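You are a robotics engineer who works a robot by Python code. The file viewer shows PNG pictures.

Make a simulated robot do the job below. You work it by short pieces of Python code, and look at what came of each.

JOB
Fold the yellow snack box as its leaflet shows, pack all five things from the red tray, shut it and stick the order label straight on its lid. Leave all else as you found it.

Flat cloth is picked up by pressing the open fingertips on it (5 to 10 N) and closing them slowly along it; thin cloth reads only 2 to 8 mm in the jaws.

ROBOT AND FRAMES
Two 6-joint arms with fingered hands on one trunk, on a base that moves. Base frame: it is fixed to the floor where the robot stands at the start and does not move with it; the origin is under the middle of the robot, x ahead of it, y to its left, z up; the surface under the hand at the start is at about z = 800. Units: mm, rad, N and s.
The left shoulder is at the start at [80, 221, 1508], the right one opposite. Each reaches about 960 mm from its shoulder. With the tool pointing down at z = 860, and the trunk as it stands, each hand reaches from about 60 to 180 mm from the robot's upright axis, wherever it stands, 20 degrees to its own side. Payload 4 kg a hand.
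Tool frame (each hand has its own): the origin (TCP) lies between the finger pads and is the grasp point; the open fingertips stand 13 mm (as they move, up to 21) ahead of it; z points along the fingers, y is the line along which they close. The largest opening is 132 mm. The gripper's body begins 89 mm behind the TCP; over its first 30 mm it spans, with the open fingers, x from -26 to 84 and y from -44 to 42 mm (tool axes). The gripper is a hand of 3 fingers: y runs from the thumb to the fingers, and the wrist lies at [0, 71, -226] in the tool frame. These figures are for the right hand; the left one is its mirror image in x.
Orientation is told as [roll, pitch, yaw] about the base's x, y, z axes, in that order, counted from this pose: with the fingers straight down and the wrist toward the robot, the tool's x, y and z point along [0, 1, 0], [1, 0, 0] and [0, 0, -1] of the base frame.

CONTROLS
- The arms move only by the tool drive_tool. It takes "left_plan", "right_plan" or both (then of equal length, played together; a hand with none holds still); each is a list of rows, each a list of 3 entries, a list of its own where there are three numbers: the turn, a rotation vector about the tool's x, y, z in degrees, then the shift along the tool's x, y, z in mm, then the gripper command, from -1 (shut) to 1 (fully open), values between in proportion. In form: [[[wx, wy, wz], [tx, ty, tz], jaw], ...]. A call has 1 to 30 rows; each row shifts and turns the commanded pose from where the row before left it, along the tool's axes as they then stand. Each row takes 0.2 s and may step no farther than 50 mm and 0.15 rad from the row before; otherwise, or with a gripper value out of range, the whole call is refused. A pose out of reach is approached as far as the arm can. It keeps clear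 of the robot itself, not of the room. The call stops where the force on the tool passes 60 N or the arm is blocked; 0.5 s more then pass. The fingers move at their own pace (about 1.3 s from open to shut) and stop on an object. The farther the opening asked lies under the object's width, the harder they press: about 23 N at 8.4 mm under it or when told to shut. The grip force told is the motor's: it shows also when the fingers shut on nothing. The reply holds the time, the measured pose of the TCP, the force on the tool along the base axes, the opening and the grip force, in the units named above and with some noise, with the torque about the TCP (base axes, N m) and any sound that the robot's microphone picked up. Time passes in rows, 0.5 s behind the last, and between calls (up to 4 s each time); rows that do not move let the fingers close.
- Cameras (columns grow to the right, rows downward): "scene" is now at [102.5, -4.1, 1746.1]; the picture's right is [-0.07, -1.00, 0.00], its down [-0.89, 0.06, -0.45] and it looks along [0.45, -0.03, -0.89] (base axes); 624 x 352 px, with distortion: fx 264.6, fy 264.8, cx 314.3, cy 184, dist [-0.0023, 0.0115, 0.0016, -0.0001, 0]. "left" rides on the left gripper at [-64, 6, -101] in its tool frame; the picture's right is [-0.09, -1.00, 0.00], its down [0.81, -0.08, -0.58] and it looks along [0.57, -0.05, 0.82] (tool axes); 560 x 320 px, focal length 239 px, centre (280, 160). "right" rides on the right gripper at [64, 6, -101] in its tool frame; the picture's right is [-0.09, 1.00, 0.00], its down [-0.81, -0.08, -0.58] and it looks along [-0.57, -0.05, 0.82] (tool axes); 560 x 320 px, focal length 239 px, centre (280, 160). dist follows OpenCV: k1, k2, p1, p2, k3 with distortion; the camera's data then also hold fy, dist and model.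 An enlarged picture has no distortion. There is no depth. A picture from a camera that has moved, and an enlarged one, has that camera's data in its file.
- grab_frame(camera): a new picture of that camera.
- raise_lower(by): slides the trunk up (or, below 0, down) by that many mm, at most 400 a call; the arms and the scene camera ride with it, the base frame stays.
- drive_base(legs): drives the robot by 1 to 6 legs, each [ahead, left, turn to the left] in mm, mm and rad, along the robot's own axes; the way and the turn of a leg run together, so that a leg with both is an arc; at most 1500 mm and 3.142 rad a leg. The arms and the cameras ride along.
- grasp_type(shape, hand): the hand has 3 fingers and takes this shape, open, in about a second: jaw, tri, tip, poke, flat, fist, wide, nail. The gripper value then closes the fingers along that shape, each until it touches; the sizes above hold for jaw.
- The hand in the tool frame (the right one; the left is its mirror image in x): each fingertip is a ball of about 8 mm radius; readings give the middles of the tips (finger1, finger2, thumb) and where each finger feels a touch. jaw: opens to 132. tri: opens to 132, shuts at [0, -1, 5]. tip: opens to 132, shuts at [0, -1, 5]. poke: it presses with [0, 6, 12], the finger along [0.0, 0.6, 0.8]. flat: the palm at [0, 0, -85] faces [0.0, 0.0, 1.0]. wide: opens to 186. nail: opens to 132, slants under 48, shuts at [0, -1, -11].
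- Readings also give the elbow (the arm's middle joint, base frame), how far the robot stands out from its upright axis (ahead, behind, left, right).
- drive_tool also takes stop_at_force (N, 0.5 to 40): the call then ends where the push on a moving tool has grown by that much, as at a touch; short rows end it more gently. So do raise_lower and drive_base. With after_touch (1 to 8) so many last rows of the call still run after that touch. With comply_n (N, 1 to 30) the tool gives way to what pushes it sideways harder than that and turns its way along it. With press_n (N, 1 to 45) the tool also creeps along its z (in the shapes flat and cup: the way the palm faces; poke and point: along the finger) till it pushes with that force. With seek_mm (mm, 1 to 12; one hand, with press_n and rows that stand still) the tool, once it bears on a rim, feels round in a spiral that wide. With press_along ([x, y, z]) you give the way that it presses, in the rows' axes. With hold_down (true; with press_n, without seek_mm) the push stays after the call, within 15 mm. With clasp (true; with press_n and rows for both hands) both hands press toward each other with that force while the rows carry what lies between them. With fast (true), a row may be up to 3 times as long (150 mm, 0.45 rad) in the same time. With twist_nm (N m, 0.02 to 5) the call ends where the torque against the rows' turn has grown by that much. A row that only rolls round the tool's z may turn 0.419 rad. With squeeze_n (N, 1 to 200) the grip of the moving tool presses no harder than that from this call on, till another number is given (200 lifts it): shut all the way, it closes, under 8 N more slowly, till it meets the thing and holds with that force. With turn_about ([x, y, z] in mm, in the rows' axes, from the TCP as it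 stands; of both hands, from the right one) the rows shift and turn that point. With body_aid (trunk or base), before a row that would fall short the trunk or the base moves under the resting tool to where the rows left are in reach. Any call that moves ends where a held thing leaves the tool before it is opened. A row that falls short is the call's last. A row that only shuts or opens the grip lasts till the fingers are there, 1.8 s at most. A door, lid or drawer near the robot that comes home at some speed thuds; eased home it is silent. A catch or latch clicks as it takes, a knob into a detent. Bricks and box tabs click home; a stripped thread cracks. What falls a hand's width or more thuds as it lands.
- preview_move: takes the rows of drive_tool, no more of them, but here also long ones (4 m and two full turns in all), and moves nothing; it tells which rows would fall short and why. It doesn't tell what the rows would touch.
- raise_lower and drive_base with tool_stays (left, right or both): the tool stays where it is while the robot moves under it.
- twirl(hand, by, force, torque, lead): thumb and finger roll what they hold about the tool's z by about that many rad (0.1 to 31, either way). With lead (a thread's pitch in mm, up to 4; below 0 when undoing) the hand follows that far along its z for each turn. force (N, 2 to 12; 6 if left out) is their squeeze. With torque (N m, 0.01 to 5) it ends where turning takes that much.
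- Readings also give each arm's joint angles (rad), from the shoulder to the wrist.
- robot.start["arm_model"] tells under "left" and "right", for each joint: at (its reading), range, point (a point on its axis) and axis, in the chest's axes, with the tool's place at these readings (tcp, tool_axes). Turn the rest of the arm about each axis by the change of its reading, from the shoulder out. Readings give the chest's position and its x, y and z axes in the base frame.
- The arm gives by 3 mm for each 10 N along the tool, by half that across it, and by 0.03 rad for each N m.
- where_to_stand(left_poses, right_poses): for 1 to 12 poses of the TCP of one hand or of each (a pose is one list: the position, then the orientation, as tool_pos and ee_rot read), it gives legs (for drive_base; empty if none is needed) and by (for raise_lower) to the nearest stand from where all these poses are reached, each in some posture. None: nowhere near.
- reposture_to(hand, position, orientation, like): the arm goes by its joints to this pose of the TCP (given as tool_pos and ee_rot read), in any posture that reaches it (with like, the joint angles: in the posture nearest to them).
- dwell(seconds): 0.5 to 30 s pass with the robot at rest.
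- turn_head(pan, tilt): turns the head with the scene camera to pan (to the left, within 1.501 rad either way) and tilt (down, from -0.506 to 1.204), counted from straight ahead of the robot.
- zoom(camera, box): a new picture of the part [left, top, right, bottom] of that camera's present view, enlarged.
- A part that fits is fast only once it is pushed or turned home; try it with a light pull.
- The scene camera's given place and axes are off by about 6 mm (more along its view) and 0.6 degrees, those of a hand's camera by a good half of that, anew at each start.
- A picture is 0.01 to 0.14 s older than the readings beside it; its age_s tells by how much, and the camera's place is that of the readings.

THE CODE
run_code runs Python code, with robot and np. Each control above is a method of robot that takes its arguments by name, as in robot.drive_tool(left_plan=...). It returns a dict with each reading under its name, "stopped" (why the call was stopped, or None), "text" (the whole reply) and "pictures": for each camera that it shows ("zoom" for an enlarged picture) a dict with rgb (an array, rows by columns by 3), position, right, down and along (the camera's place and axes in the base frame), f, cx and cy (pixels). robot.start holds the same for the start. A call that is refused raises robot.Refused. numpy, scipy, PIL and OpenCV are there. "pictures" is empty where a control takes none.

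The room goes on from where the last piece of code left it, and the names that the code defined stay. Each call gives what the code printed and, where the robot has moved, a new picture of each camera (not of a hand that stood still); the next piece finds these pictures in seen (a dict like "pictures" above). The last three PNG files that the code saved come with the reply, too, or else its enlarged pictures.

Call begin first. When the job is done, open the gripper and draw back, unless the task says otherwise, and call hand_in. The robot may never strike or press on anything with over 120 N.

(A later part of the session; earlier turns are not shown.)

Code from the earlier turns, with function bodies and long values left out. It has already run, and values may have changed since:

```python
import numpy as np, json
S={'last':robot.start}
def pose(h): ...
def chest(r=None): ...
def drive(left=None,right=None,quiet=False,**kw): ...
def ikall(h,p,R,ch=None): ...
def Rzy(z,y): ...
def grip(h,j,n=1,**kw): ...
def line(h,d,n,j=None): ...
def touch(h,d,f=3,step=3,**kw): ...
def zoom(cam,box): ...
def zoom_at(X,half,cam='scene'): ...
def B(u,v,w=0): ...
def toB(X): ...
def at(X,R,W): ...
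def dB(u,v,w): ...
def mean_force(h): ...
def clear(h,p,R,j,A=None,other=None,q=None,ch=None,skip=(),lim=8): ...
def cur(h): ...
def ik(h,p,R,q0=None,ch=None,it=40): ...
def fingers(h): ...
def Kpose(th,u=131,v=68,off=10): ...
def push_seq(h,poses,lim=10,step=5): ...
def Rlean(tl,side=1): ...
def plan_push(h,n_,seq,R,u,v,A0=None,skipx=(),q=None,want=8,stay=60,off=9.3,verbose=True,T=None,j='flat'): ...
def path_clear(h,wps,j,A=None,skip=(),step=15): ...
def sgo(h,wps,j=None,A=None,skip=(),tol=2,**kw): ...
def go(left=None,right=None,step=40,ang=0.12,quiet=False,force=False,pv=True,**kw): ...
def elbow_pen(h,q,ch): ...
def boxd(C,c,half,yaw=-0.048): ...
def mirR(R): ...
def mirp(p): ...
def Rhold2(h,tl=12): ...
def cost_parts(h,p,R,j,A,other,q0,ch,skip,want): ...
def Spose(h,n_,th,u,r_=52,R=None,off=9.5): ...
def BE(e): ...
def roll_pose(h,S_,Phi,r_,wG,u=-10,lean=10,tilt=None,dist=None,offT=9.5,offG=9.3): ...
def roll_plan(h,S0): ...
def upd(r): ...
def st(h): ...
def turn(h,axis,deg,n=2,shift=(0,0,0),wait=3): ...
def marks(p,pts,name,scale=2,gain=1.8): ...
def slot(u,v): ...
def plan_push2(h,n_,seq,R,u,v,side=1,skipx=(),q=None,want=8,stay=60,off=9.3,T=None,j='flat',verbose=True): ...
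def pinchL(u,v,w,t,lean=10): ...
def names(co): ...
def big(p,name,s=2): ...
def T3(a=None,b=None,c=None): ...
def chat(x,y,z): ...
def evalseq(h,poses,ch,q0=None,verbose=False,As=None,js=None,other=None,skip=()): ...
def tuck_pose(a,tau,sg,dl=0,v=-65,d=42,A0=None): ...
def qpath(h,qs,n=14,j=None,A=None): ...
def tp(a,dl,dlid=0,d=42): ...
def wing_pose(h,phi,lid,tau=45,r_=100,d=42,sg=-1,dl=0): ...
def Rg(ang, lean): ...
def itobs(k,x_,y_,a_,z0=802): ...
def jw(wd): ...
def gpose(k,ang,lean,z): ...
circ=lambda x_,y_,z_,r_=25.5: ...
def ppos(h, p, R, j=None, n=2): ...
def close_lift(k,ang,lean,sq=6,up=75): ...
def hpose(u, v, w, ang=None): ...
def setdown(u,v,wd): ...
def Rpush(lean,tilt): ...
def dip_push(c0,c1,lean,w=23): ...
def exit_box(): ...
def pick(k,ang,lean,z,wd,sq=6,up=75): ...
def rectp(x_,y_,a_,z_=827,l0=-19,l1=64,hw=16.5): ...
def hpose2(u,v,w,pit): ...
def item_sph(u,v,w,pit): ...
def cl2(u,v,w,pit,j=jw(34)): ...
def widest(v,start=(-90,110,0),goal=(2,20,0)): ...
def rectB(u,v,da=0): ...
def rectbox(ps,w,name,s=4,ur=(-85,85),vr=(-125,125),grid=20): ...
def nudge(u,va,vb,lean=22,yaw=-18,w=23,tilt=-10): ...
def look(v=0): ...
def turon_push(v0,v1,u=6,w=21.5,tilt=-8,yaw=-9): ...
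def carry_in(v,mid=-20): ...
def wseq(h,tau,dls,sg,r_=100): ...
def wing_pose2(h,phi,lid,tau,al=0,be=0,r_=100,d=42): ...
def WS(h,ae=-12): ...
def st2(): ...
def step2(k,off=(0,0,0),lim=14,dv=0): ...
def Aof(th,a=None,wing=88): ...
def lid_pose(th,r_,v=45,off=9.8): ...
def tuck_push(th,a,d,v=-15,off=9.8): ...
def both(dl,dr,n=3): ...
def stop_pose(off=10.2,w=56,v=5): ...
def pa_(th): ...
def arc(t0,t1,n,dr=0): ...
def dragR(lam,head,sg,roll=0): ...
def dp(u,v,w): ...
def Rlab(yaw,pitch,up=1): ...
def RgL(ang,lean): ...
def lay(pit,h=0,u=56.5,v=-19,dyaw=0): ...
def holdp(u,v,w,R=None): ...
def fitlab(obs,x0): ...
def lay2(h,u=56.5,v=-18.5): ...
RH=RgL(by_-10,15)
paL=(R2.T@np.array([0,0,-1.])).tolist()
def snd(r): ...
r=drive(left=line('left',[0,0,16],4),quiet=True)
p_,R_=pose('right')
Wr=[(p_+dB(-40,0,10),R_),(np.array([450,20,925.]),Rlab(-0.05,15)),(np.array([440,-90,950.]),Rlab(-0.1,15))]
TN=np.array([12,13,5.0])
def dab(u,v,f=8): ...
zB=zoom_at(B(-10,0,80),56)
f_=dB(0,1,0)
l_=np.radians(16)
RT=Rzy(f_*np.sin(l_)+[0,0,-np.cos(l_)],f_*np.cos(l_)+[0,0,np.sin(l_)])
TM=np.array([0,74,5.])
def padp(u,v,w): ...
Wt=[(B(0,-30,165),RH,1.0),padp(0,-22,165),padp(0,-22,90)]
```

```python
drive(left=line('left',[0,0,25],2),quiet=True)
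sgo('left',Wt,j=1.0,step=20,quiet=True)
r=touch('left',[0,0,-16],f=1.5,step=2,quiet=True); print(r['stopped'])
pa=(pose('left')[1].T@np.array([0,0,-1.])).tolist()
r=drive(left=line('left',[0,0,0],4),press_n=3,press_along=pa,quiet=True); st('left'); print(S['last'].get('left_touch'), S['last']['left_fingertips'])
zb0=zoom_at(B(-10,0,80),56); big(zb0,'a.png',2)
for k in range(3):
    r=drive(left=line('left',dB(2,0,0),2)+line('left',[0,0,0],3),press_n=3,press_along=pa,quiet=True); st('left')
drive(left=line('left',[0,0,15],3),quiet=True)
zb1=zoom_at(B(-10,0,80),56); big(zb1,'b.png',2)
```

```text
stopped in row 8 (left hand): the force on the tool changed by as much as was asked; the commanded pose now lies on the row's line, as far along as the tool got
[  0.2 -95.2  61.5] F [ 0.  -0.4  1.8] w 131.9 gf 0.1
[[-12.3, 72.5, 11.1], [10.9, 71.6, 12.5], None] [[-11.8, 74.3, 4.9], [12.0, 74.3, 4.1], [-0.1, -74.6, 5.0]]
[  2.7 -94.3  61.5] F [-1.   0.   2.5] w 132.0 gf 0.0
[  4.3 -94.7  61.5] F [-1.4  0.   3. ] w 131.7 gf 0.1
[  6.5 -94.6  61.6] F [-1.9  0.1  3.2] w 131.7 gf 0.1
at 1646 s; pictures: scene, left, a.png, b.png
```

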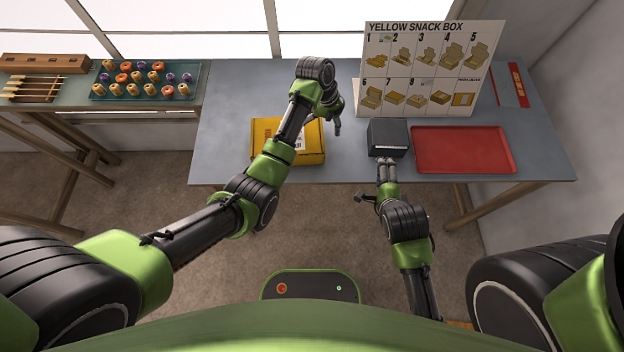

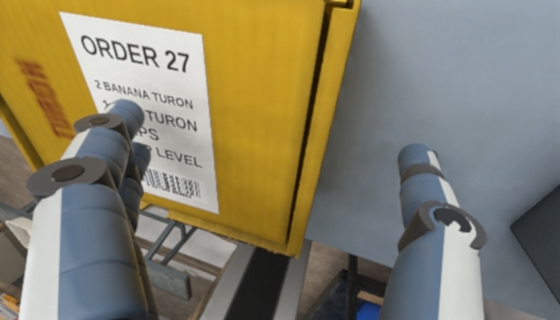

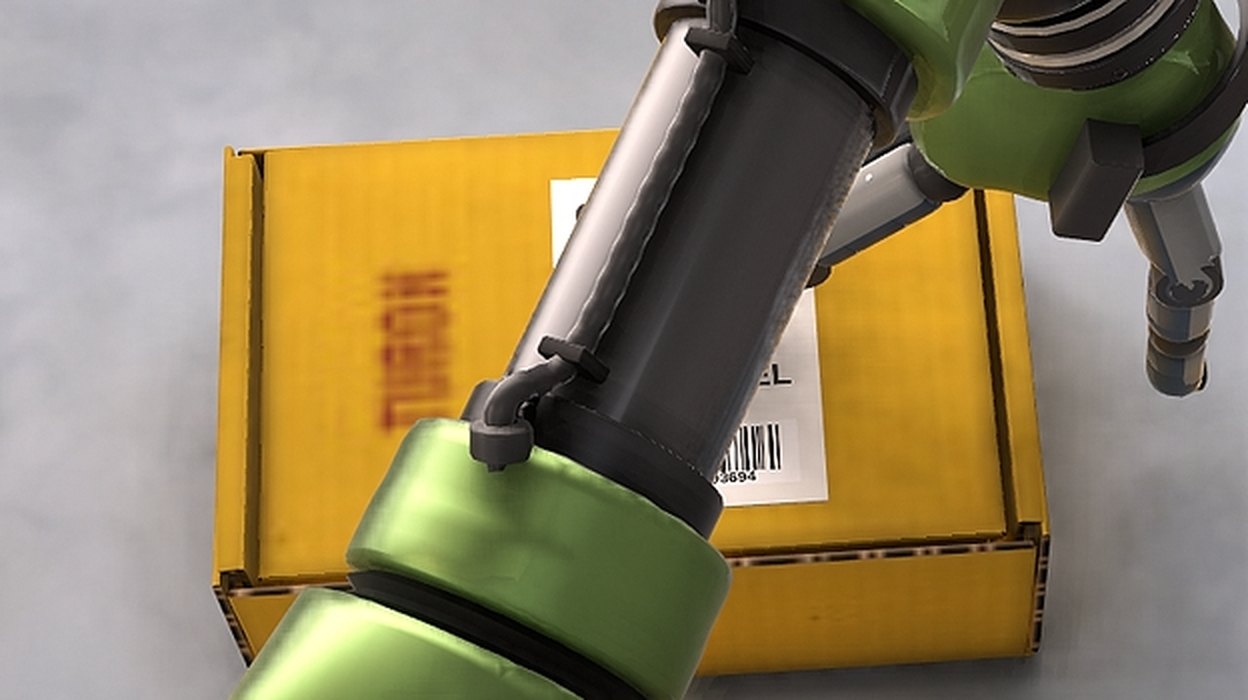

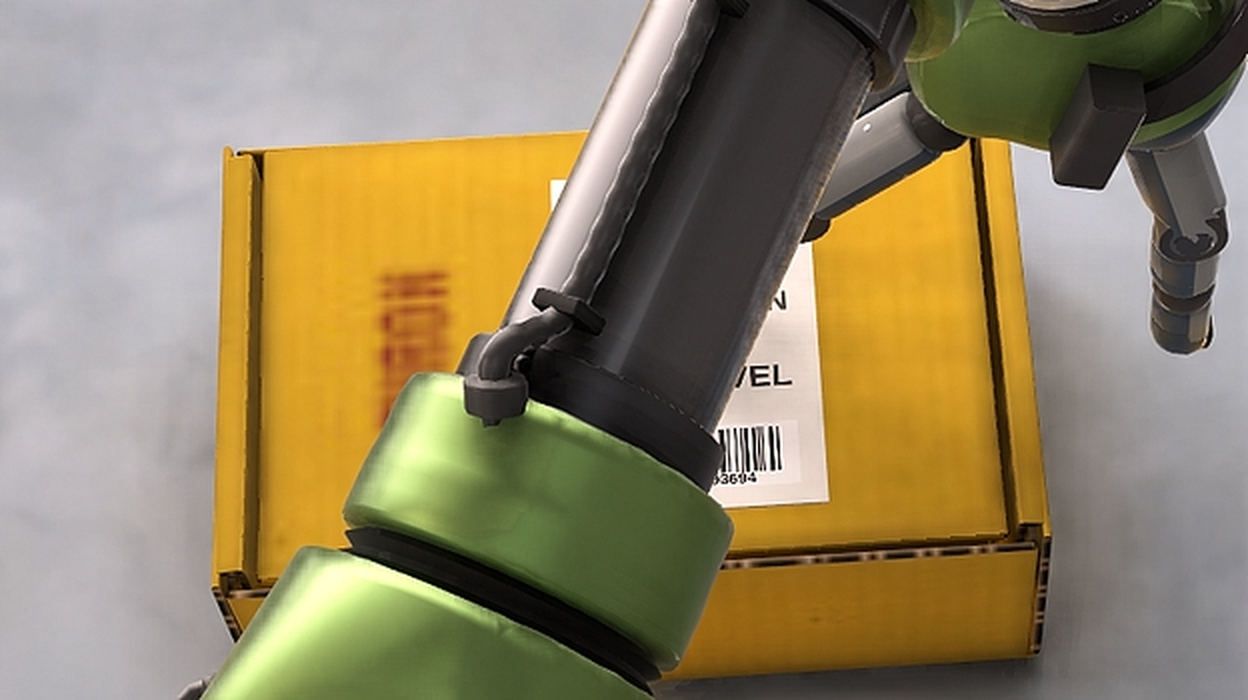

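```python
go(left=[padp(0,-26,88)],step=5,quiet=True)
r=touch('left',[0,0,-14],f=1.5,step=2,quiet=True); print(r['stopped'])
pa=(pose('left')[1].T@np.array([0,0,-1.])).tolist()
r=drive(left=line('left',[0,0,0],14),press_n=11,press_along=pa,quiet=True); st('left')
r=drive(left=line('left',[0,0,0],12),press_n=2.5,press_along=pa,quiet=True); st('left')
for k in range(4):
    r=drive(left=line('left',dB(0,3,0),2)+line('left',[0,0,0],3),press_n=2.5,press_along=pa,quiet=True); st('left')
    if abs(mean_force('left')[1])>3.6: break
drive(left=line('left',[0,0,15],3),quiet=True)
sgo('left',[padp(0,-14,170),(B(-10,230,165),RgL(0,15))],j=1.0,step=25,quiet=True)
zb1=zoom_at(B(-10,0,80),56); big(zb1,'b.png',2)
```

```text
stopped in row 7 (left hand): the force on the tool changed by as much as was asked; the commanded pose now lies on the row's line, as far along as the tool got
[  0.  -99.2  59.4] F [-1.1 -0.2  9.1] w 131.8 gf 0.1
[  0.7 -98.4  64.7] F [-0.6  1.6  5.2] w 131.5 gf 0.0
[  0.8 -95.6  62.3] F [ 0.  -0.5  2.1] w 131.3 gf 0.1
[ -0.1 -92.5  63.1] F [-0.  -0.9  2.3] w 132.1 gf 0.1
[  0.8 -89.6  62.8] F [ 0.4 -1.2  3. ] w 132.0 gf 0.2
[  0.2 -86.4  62.4] F [ 0.2 -1.   1.9] w 132.0 gf 0.0
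Traceback (most recent call last):
  File "code270", line 10, in <module>
    sgo('left',[padp(0,-14,170),(B(-10,230,165),RgL(0,15))],j=1.0,step=25,quiet=True)
    ~~~^^^^^^^^^^^^^^^^^^^^^^^^^^^^^^^^^^^^^^^^^^^^^^^^^^^^^^^^^^^^^^^^^^^^^^^^^^^^^^
  File "code67", line 13, in sgo
    if w and min(v[0] for v in w.values())<tol: raise RuntimeError('not clear %s'%w)
                                                ^^^^^^^^^^^^^^^^^^^^^^^^^^^^^^^^^^^^
RuntimeError: not clear {'ik': (-5.4, '')}
at 1662 s; pictures: scene, left
```

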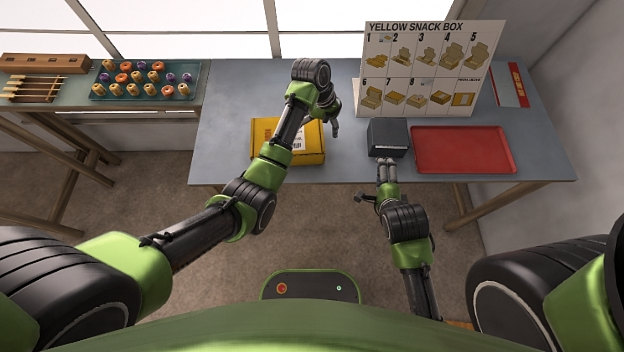

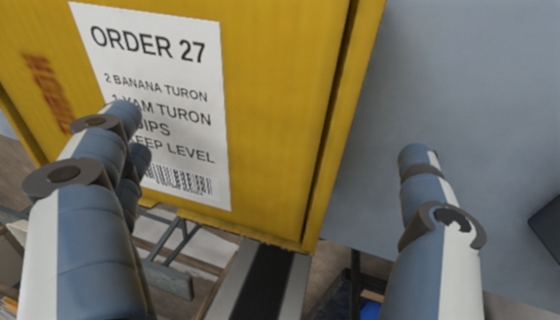

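```python
r=upd(robot.raise_lower(by=150)); print(r['stopped'],r['chest position'])
p2,R2=pose('left')
for tgt in [(B(-20,200,215),RgL(0,20)),(B(-20,200,200),RgL(0,15)),(B(0,180,200),RgL(10,10))]:
    w=path_clear('left',[tgt],1.0); print(w)
    if not w: sgo('left',[tgt],j=1.0,step=30,quiet=True); break
upd(robot.dwell(seconds=2))
zb1=zoom_at(B(-10,0,72),46); big(zb1,'b.png',2); rectbox(zb1,72,'a.png',s=4,grid=20)
```

```text
None [21.8, 132.7, 1499.4]
{}
at 1669 s; pictures: scene, right, left, b.png, a.png
```

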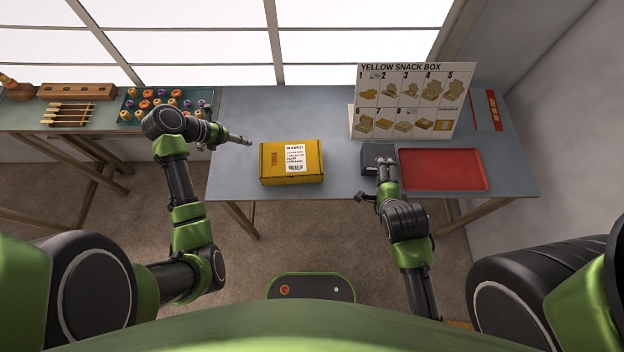

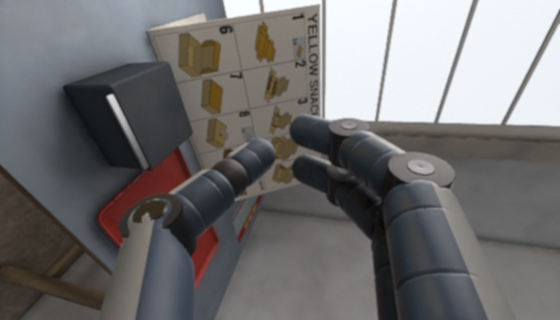

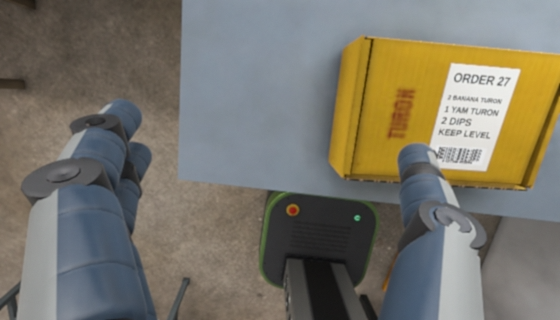

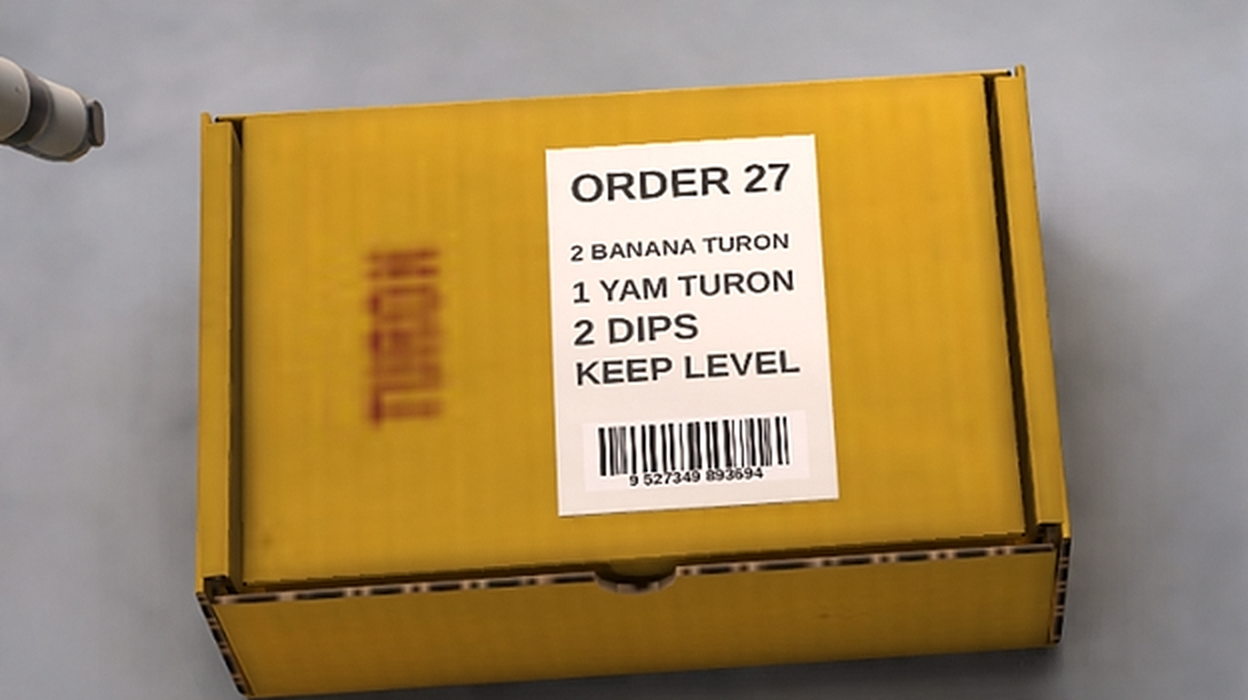

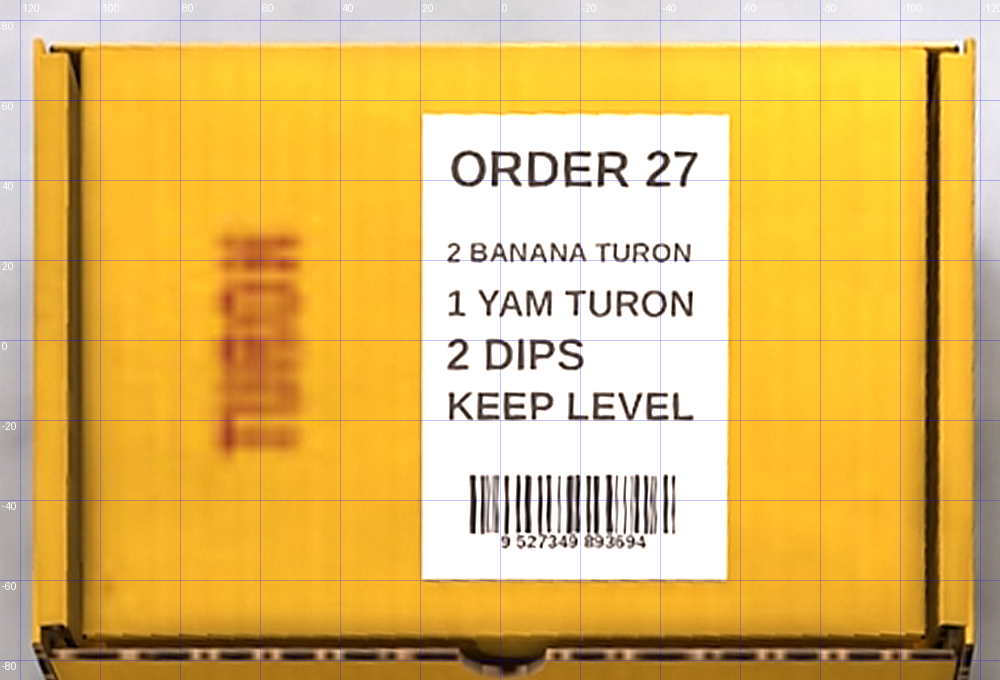

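```python
grip('right',1.0,1,squeeze_n=200)
for tgt in [(np.array([450,380,1040.]),RgL(0,30)),(np.array([470,370,1020.]),RgL(0,25)),(np.array([500,380,1010.]),RgL(0,25))]:
    w=path_clear('left',[tgt],1.0); print(w)
    if not w: sgo('left',[tgt],j=1.0,step=30,quiet=True); break
r=upd(robot.dwell(seconds=8)); print(snd(r)); st2()
print(np.round(pose('left')[0]),np.round(pose('right')[0]))
za=zoom('scene',[190,50,560,215]); big(za,'a.png',2); zb1=zoom_at(B(-10,0,60),50); big(zb1,'b.png',2)
s0=robot.start['pictures']['scene']; big(s0,'c.png',2)
```

```text
{}
[]
   l [-157.   209.3  240.1] F [ 0.1 -0.1 -0. ] w 131.2   r [-171.  -258.7  299.9] F [-0.3 -0.1  0.4] w 131.7
[ 447.  378. 1041.] [ 437.  -90. 1101.]
at 1681 s; pictures: scene, right, left, a.png, b.png, c.png
```

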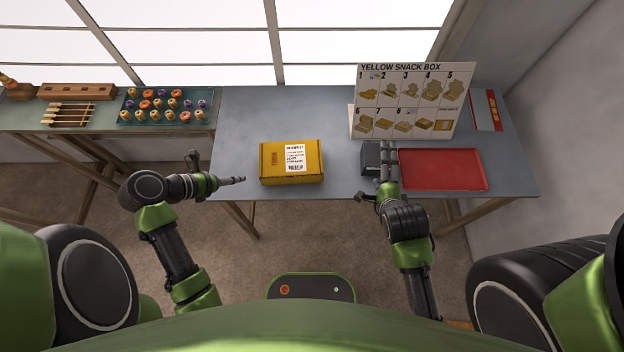

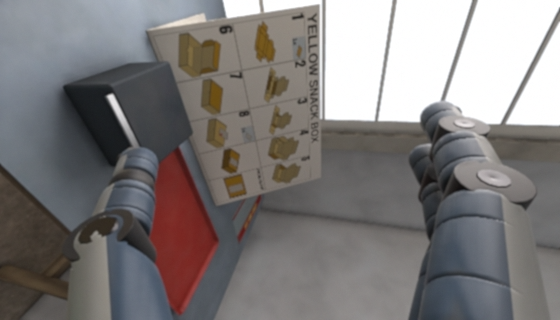

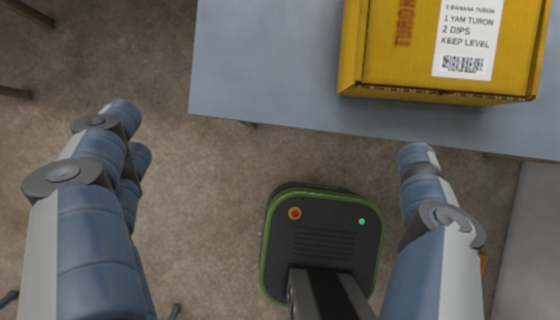

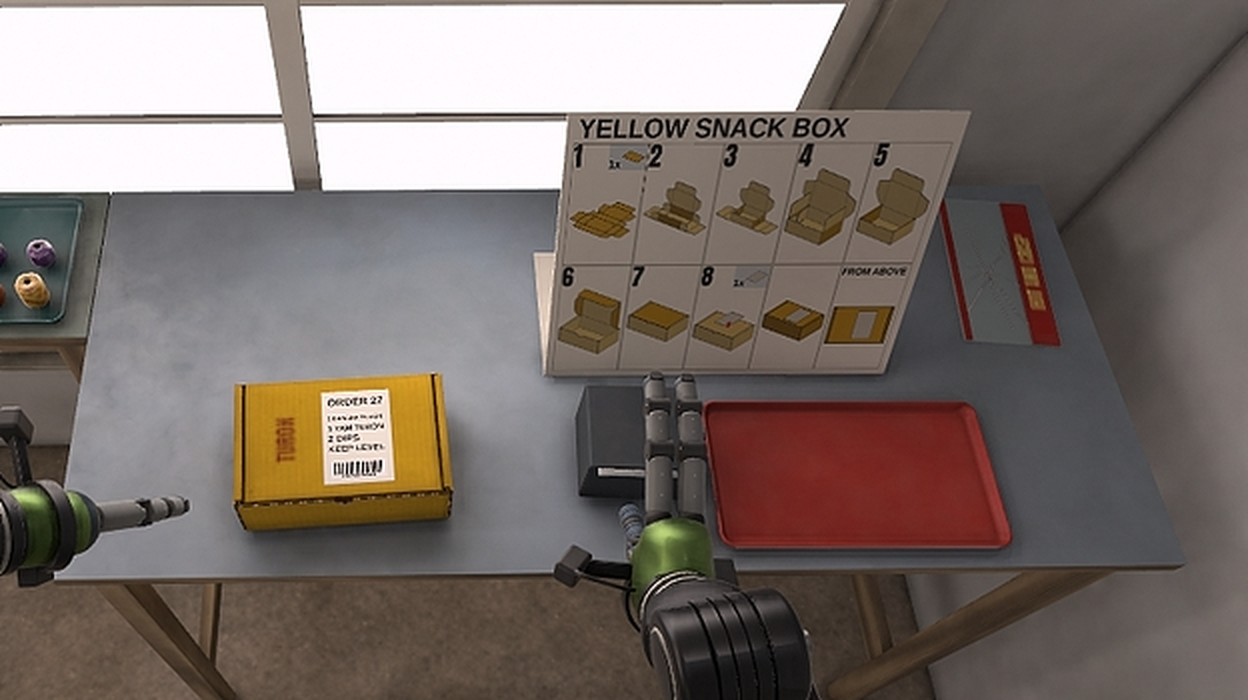

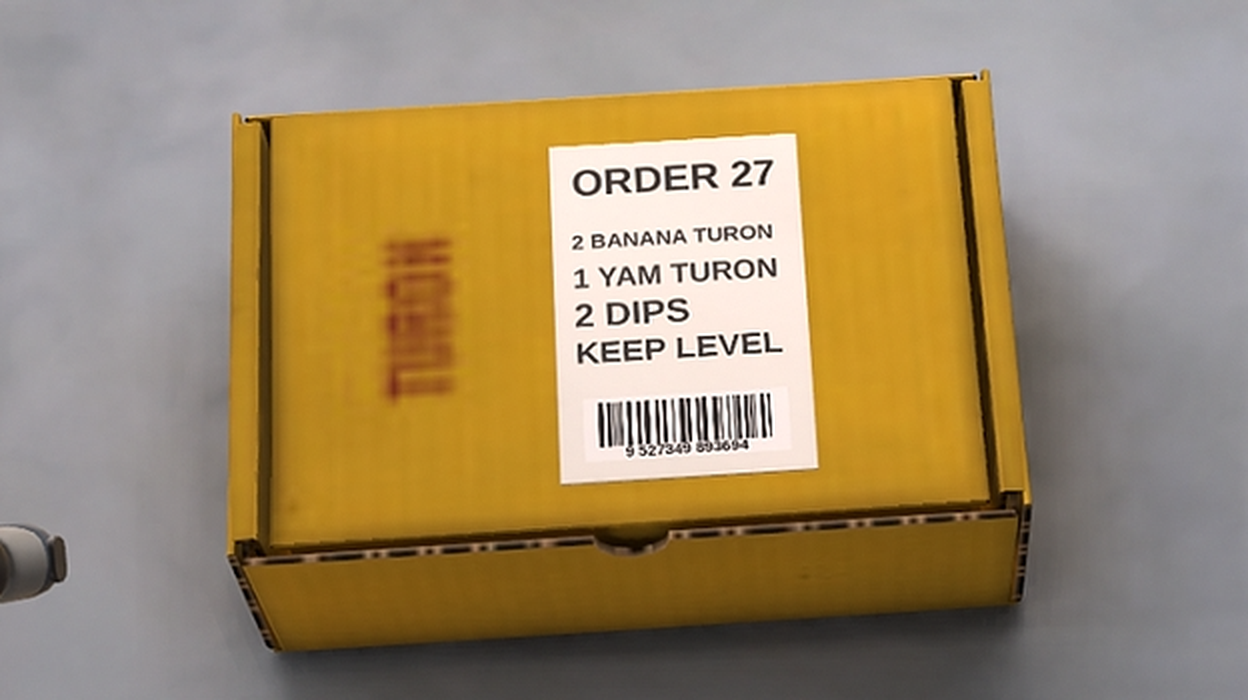

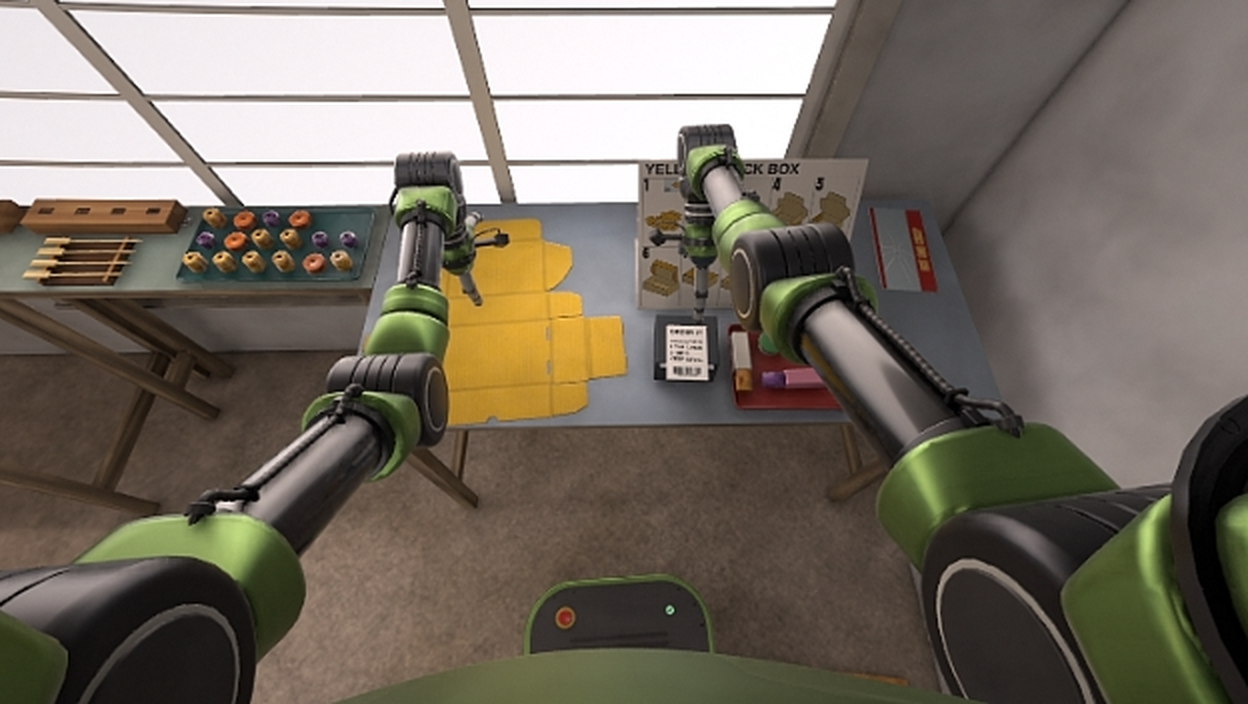

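Request:
hand_in()

```text
Handed in.
```

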